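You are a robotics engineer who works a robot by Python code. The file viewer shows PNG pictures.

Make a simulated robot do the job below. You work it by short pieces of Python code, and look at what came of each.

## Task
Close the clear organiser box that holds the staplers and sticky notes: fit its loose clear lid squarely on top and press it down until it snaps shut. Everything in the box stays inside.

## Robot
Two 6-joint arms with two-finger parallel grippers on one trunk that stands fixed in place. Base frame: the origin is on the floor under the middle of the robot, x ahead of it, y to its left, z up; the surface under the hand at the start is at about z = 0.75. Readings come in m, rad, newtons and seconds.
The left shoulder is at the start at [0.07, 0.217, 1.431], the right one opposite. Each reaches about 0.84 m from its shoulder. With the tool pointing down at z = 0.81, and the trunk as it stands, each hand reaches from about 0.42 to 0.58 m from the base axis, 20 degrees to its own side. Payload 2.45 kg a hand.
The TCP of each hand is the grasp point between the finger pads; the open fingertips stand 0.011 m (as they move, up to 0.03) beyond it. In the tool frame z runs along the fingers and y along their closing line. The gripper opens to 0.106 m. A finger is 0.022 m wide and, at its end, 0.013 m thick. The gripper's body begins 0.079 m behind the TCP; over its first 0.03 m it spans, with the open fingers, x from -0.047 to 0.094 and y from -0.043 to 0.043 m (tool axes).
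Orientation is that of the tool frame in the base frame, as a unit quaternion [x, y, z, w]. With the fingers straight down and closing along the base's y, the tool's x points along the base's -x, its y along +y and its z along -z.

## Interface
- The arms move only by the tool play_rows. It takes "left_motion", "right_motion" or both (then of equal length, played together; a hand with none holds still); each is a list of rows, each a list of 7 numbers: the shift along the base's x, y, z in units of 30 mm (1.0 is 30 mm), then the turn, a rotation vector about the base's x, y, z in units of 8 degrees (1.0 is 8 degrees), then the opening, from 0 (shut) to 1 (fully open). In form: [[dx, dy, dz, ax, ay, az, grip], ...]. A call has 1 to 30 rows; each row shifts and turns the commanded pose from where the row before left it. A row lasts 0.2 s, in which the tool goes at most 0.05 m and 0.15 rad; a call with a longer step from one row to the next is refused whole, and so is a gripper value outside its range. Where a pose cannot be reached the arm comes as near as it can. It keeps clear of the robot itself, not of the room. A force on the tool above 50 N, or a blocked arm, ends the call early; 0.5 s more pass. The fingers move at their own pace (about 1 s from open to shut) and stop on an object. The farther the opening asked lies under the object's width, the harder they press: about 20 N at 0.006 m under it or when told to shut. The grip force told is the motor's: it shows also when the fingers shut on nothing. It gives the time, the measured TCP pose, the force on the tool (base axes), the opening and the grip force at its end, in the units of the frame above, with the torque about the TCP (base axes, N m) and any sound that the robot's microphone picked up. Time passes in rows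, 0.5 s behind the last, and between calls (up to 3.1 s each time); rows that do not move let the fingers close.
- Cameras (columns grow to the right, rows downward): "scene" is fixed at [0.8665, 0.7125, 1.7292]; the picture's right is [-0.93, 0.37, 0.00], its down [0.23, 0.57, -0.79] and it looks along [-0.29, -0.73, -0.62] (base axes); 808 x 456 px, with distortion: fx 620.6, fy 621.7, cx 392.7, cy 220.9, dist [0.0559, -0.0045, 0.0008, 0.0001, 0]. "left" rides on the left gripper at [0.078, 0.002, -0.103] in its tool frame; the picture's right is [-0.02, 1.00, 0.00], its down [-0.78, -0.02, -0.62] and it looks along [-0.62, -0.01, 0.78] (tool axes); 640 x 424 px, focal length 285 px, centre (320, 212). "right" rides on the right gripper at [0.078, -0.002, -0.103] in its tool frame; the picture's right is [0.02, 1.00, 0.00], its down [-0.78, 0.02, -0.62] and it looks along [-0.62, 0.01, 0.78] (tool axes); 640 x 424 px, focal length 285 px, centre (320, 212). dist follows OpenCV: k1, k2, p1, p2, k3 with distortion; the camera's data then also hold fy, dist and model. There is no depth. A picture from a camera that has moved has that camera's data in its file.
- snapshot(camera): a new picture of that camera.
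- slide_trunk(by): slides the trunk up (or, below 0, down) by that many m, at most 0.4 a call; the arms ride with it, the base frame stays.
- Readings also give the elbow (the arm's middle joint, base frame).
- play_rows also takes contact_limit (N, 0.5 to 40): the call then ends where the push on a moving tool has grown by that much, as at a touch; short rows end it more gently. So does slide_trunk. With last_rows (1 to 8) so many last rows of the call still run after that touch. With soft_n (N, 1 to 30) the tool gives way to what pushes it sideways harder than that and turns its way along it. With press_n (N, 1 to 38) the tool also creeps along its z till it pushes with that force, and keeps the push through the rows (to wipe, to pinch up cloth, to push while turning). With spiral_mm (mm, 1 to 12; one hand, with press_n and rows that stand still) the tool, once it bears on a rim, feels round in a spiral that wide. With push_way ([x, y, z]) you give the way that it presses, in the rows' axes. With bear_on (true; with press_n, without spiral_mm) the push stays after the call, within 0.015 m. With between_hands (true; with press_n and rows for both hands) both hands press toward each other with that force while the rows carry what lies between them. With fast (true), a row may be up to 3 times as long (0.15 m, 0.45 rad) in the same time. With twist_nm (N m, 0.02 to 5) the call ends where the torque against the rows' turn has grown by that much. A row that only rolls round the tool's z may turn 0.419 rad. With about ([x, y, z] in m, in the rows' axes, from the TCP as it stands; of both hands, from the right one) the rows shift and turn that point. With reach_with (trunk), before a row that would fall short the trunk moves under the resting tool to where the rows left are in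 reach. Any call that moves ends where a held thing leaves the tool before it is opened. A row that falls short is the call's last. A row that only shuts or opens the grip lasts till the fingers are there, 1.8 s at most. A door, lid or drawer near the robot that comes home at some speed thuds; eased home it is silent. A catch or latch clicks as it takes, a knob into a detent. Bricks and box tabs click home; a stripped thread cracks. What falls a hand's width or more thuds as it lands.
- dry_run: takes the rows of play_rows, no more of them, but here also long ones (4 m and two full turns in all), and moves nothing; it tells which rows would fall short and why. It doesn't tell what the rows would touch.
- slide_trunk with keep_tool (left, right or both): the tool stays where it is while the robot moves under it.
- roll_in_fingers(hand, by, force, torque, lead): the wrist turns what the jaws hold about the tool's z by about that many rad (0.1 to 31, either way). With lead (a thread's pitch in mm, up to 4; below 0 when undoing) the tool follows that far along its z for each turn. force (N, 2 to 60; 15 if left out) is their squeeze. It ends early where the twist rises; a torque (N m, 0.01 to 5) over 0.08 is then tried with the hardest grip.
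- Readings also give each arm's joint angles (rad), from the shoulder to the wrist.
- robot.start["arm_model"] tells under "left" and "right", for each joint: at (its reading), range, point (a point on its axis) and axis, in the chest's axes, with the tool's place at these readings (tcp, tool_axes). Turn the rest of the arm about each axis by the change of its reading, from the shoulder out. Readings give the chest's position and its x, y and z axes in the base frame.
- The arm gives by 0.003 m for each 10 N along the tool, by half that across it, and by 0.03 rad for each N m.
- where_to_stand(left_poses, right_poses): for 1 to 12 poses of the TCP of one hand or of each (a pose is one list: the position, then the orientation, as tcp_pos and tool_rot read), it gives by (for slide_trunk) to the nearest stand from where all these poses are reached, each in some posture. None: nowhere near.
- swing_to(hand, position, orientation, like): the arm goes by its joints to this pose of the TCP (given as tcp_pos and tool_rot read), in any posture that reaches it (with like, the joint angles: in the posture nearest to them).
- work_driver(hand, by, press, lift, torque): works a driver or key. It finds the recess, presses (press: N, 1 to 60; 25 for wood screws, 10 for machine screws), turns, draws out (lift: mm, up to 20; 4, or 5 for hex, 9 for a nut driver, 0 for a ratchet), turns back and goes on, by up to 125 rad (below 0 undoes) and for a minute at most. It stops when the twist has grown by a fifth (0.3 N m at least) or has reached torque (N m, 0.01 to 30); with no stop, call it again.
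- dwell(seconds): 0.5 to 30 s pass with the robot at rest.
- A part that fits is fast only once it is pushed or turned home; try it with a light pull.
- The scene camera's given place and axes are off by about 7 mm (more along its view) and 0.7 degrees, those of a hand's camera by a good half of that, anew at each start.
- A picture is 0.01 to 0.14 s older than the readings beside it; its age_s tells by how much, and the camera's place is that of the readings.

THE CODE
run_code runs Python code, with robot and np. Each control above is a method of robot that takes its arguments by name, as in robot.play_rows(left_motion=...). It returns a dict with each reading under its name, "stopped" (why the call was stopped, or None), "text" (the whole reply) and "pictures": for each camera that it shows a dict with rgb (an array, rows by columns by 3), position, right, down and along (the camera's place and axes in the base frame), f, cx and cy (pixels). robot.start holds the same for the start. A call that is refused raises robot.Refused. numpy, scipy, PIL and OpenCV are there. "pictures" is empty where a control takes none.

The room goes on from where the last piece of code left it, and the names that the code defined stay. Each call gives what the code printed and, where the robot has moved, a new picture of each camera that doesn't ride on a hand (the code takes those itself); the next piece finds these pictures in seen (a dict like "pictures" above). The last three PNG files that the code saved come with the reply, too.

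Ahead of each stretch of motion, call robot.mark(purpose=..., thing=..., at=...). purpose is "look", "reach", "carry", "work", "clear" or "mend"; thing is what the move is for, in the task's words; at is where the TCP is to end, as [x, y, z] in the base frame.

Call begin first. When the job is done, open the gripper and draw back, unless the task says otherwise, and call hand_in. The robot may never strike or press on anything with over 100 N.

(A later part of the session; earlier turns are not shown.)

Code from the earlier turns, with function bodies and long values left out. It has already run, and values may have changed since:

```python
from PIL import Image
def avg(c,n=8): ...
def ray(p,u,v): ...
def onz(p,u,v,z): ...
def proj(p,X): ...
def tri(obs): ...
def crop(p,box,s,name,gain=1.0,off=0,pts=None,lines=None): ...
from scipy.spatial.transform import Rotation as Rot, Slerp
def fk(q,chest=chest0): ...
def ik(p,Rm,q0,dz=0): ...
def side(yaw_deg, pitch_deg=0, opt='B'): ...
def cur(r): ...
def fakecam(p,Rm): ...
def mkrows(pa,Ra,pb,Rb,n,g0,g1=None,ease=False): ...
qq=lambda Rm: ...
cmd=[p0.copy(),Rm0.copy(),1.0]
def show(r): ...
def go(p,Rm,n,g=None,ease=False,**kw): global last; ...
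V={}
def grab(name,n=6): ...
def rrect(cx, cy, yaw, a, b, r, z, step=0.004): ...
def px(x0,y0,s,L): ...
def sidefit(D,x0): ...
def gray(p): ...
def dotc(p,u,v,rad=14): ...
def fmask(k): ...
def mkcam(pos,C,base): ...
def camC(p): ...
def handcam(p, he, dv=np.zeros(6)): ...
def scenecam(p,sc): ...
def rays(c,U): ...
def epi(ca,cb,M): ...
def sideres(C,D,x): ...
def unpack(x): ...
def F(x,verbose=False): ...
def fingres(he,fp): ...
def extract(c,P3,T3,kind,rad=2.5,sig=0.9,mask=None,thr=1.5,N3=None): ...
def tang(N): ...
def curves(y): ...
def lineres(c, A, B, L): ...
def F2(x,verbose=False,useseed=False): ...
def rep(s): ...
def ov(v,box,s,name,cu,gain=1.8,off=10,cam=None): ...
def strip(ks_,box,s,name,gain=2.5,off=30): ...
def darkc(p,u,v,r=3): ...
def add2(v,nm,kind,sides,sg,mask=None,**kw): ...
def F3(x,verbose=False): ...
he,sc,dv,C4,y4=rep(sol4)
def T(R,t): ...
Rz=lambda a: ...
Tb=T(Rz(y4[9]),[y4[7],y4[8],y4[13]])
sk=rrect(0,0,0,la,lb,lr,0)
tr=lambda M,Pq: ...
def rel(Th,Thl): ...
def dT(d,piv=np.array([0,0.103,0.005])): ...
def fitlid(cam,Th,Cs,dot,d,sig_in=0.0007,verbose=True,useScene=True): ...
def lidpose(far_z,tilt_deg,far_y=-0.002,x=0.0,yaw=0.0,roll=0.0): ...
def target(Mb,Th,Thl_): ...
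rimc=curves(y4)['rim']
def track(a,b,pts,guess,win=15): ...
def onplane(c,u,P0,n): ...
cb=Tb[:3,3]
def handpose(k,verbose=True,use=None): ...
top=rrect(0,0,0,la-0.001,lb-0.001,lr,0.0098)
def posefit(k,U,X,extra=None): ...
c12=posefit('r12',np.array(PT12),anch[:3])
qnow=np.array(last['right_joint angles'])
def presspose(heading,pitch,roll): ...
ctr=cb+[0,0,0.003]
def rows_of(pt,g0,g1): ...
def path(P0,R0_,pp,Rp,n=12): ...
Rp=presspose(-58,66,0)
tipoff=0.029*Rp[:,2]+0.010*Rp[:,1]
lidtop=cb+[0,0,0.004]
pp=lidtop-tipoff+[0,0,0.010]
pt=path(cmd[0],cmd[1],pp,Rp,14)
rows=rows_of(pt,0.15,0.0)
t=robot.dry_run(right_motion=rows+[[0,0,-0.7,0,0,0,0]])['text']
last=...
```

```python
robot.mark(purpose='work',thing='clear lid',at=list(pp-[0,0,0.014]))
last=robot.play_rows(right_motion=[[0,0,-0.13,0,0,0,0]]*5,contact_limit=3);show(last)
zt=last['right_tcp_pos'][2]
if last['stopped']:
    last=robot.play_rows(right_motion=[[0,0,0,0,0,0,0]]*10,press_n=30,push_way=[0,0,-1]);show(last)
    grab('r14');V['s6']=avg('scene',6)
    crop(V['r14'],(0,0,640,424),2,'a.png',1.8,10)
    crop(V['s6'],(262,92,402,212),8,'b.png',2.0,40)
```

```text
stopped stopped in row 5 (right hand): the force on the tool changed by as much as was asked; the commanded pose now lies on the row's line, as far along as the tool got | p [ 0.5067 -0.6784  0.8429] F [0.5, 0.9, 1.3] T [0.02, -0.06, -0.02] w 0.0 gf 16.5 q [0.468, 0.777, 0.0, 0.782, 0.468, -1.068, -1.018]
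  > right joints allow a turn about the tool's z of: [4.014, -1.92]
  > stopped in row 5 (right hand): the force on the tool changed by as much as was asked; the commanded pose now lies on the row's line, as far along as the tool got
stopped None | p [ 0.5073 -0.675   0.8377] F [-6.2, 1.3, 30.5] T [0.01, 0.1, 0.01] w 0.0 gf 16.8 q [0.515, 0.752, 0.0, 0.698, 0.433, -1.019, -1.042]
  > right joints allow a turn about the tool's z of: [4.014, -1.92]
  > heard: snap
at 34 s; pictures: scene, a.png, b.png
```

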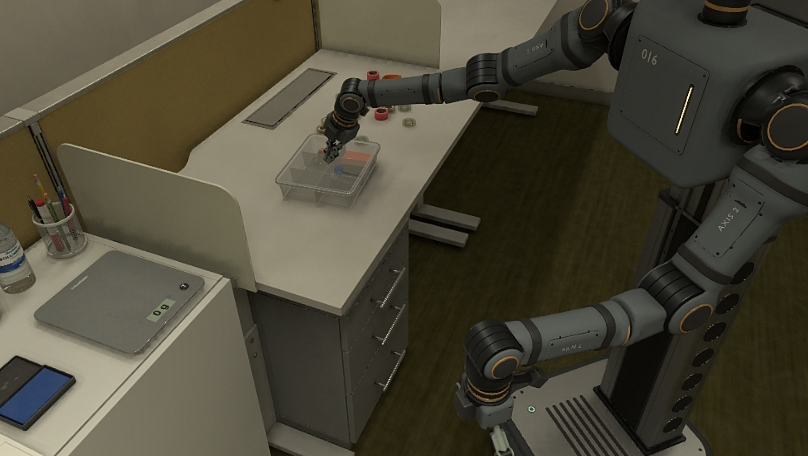

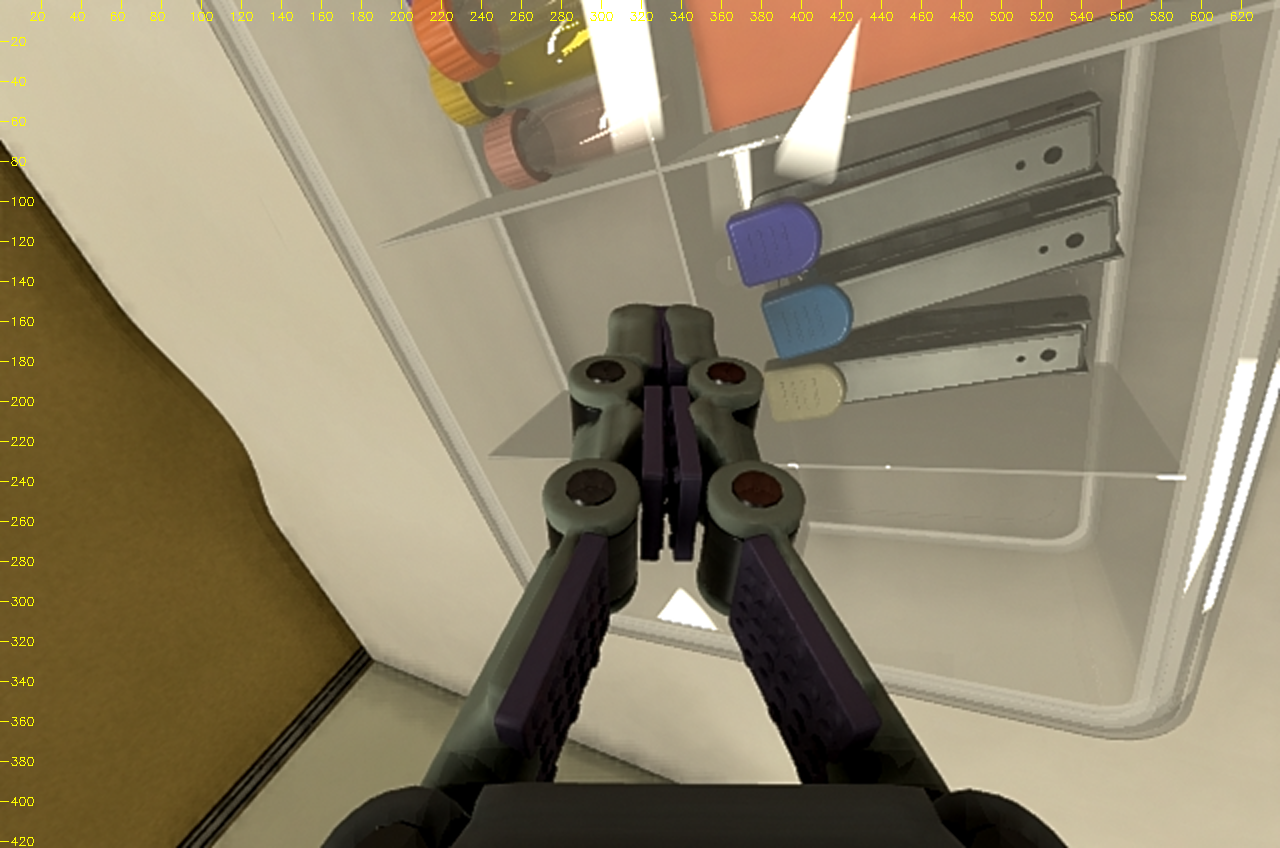

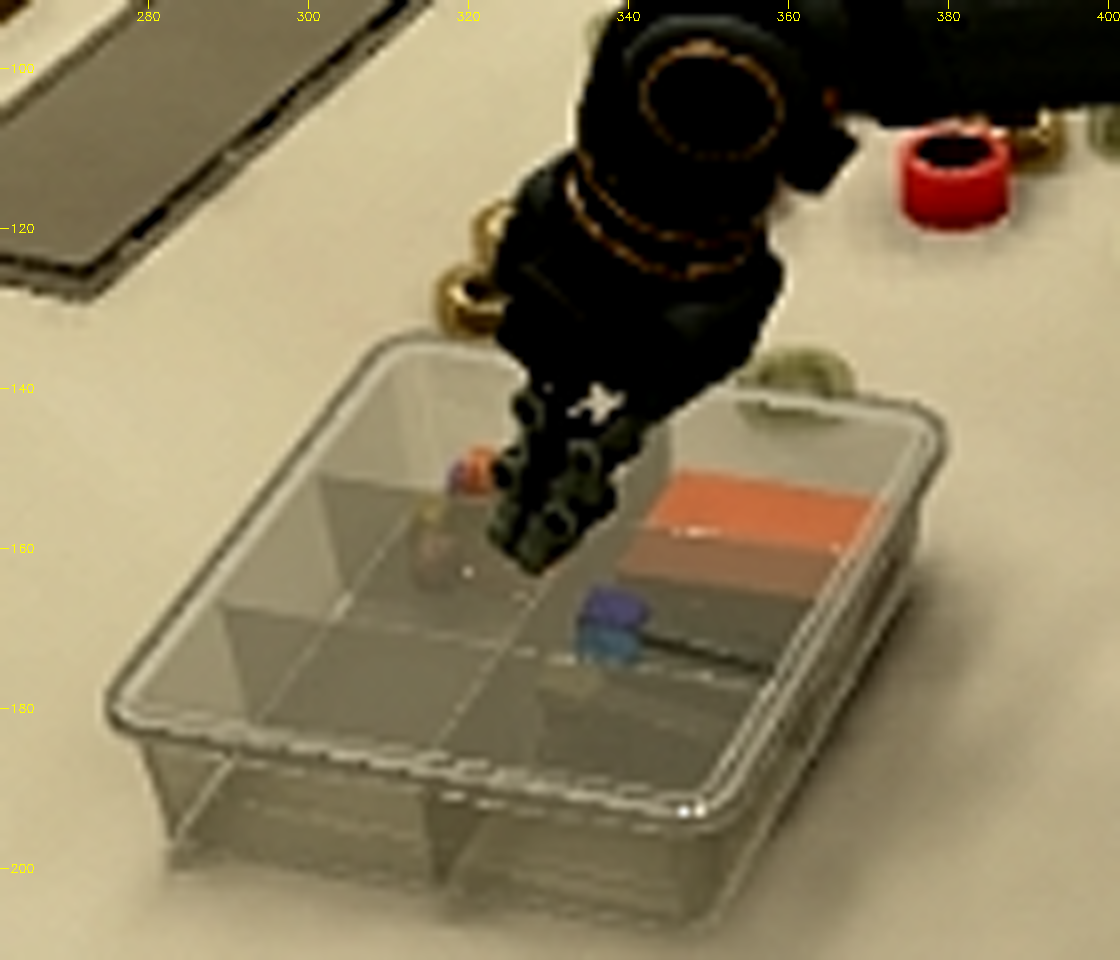

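```python
cmd[0]=np.array([0.507,-0.677,0.840])
pu=cmd[0]+[-0.003,0.004,0.035];pe=cmd[0]+[-0.045,0.06,0.125]
rows=mkrows(cmd[0],Rp,pu,Rp,3,0.0)+mkrows(pu,Rp,pe,Rp,6,0.0,1.0)
t=robot.dry_run(right_motion=rows)['text'];print(t,ik(pe,Rp,last['right_joint angles'],-0.145)[:2])
if 'every row' in t:
    robot.mark(purpose='clear',thing='clear lid',at=list(pe))
    last=robot.play_rows(right_motion=rows);cmd[:]=[pe,Rp,1.0];show(last)
    grab('r15');V['s7']=avg('scene',10)
    crop(V['r15'],(0,0,640,424),2,'a.png',1.6,10)
    strip(['s4','s7'],(268,122,388,212),6,'b.png',2.0,40)
```

```text
every row is in reach (array([-0.0508,  1.2566,  0.    ,  1.5274,  0.9024, -1.2811, -0.5363]), np.float64(2.0296544651103114e-09))
stopped None | p [ 0.4609 -0.6166  0.9461] F [-0.2, 0.1, 0.0] T [-0.02, -0.04, 0.01] w 0.1059 gf 0.0 q [-0.063, 1.225, 0.0, 1.517, 0.871, -1.26, -0.538]
  > right joints allow a turn about the tool's z of: [3.491, -2.443]
at 36 s; pictures: scene, a.png, b.png
```

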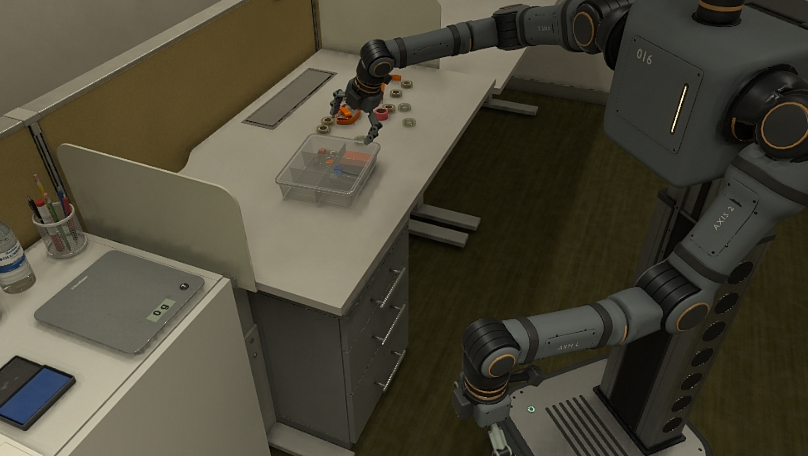

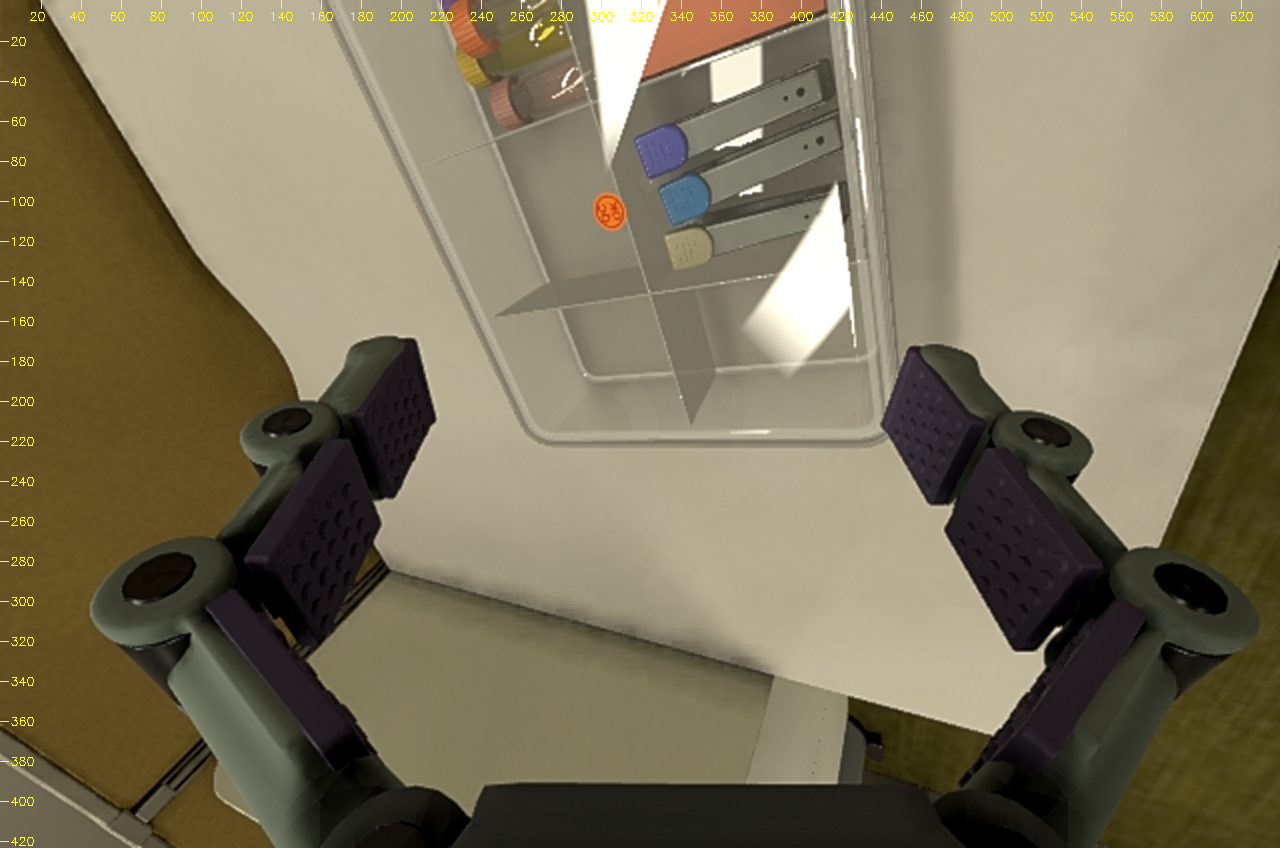

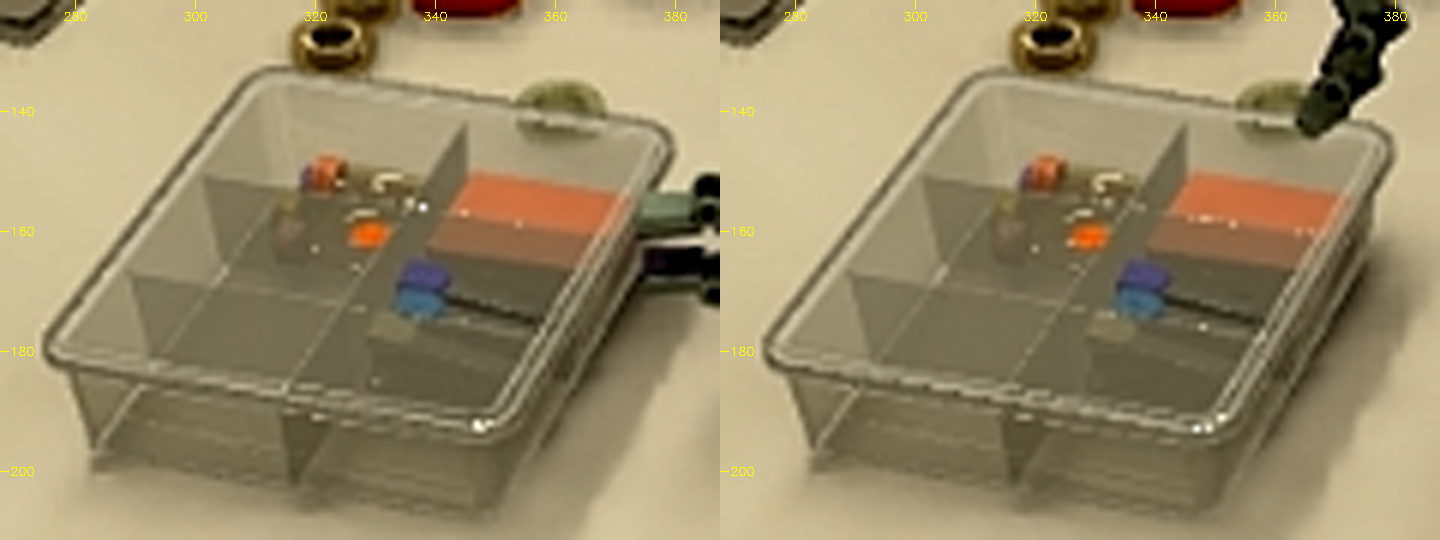

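```python
Tl=Tb@T(np.eye(3),[0,0,-0.0053]);Pq=tr(Tl,top[0]);Nq=top[1]@Tl[:3,:3].T
res={}
for k in['s4','s7']:
    c=scenecam(V[k],sc);O=extract(c,Pq,tang(Nq),'up',rad=1.5,N3=Nq,thr=1.0,sig=0.7);res[k]={int(o[0]):o[1:] for o in O}
c=scenecam(V['s7'],sc)
for sd_,nm in[(3,'far'),(2,'right end'),(5,'near-right corner'),(6,'far-right corner'),(7,'far-left corner')]:
    L=[]
    for i in res['s4']:
        if i in res['s7'] and top[2][i]==sd_:
            n=res['s4'][i][2:];dz=(proj(c,Pq[i]-[0,0,0.001])[0]-proj(c,Pq[i])[0])@n
            if abs(dz)>0.08:L.append(((res['s7'][i][:2]-res['s4'][i][:2])@n)/dz)
    print(nm,len(L),'sank mm',np.round(np.median(L),1) if L else None)
print(dotc(V['s4'],329,160.7,3.6),dotc(V['s7'],329,161,3.6))
c15=handcam(V['r15'],he);X,rr=tri([(c15,*dotc(V['r15'],304,105)),(c,*dotc(V['s7'],329,161,3.6))]);print(tr(np.linalg.inv(Tb),X[None])*1000,rr)
pts=[(276,180),(312,134),(377,145),(349,192)]
print(track(V['s4'],V['s7'],pts,pts,9)[0]-pts)
Tl=Tb@T(np.eye(3),[0,0,-0.007])
ov(None,(150,0,470,240),4,'a.png',{'rim':rimc,'sk':(tr(Tl,sk[0]),),'top':(tr(Tl,top[0]),)},1.8,30,cam=c15)
d=np.abs(V['s7']['rgb']-V['s0']['rgb']).mean(2);Image.fromarray(np.clip(d*5,0,255).astype(np.uint8)).resize((1616,912)).save('b.png')
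```

```text
far 52 sank mm 0.7
right end 19 sank mm 1.2
near-right corner 4 sank mm 1.1
far-right corner 5 sank mm 0.9
far-left corner 1 sank mm 1.2
(np.float64(329.18472712995685), np.float64(160.5208087946604)) (np.float64(329.1788569144684), np.float64(160.95263788968822))
[[-0.6314 -2.5714  2.6699]] [array([ 0.7, -0.3]), array([-0.2, -0.1])]
[[-0.04    0.4585]
 [-0.0397  0.3587]
 [29.3027 67.2321]
 [-0.075   0.272 ]]
at 36 s; pictures: a.png, b.png
```

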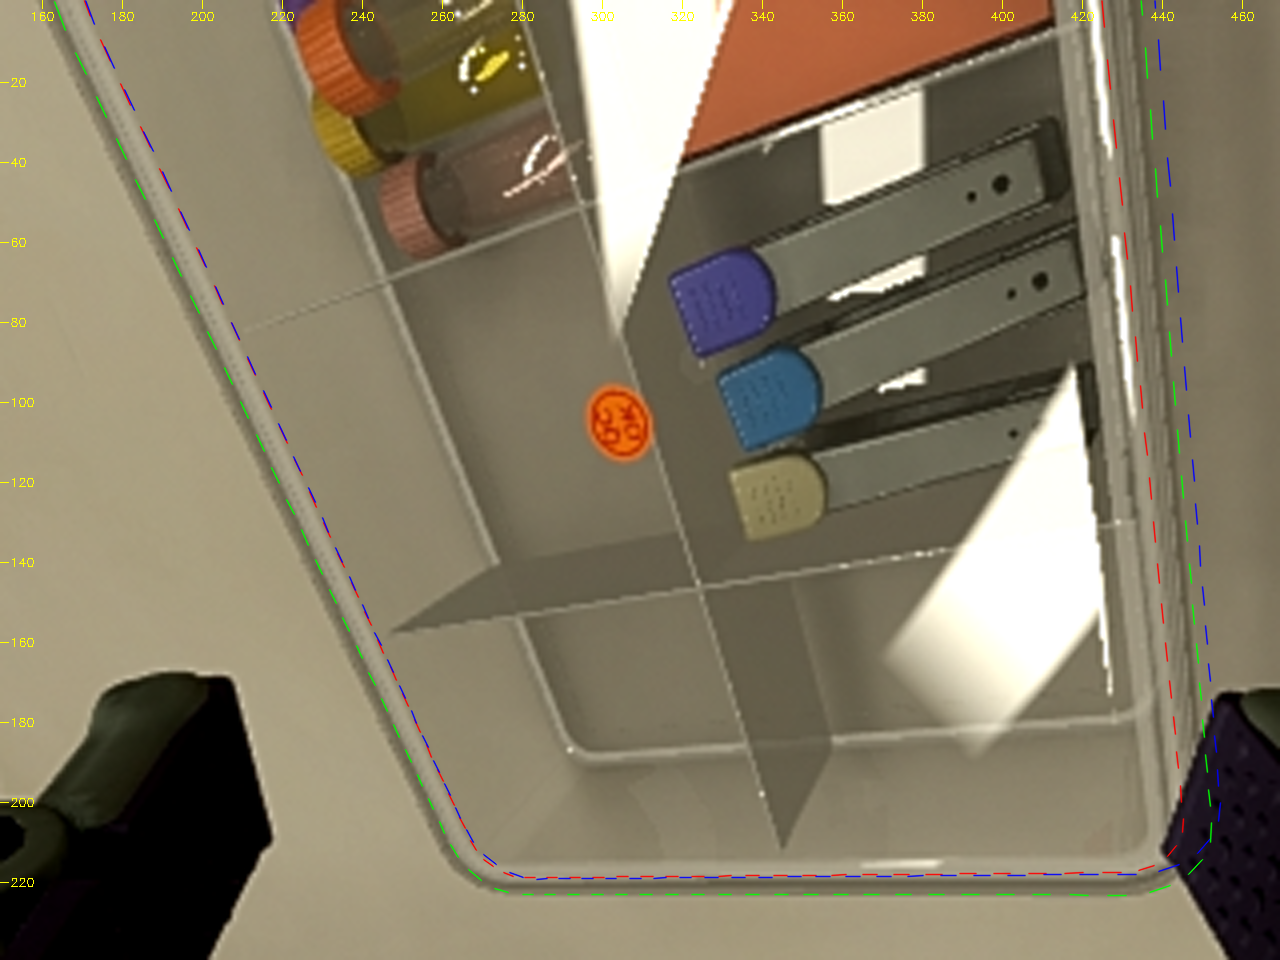

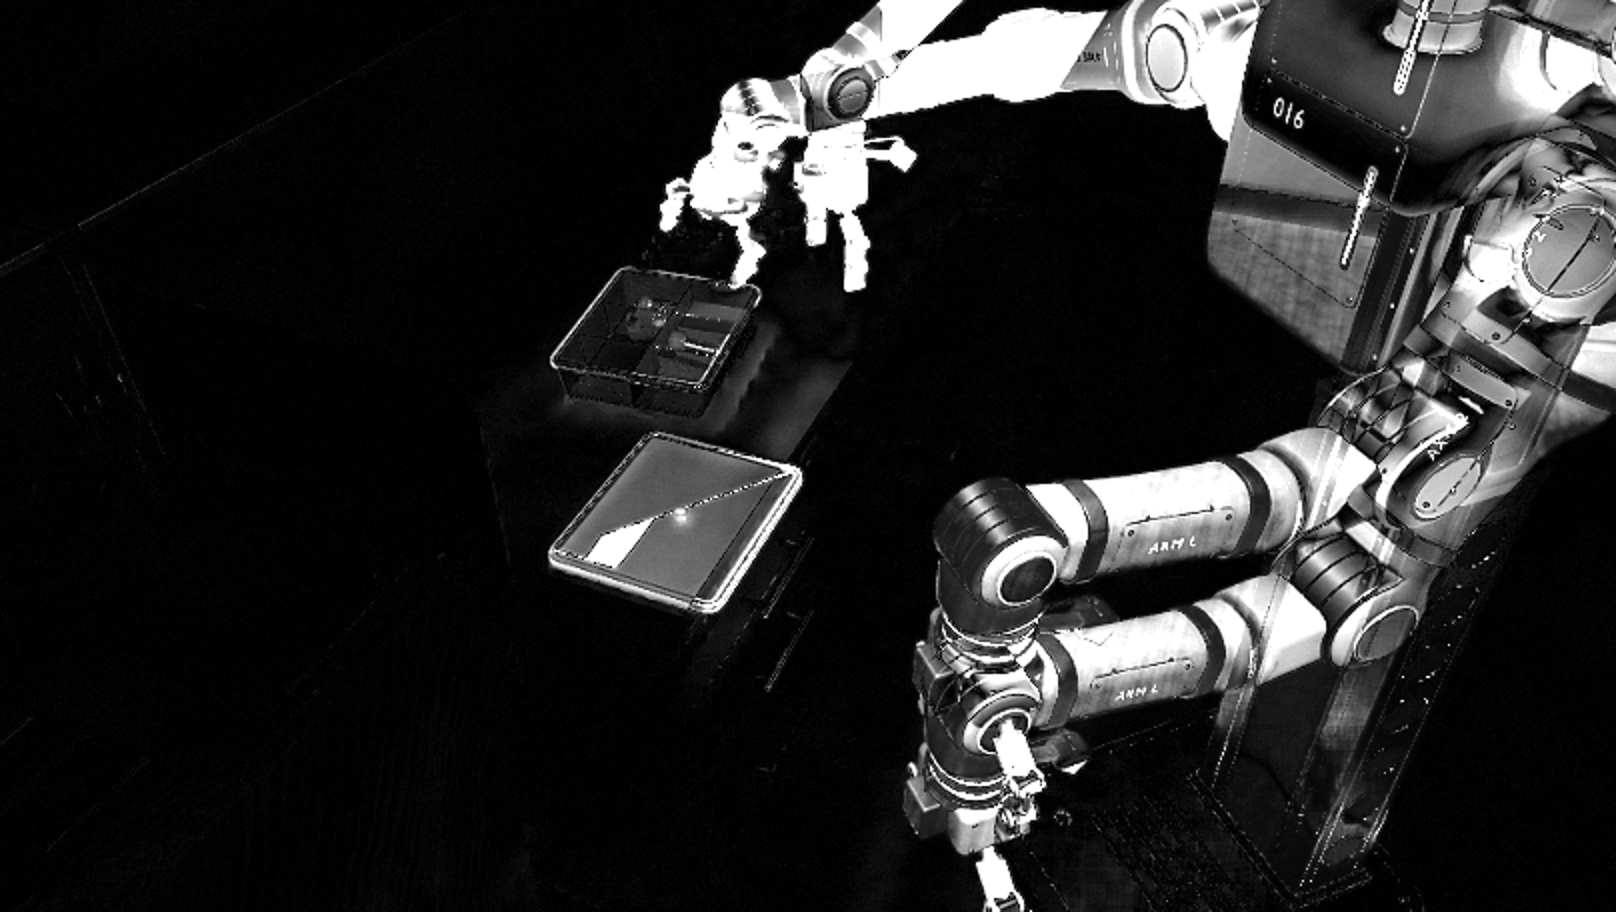

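Request:
hand_in()

```text
Handed in.
```

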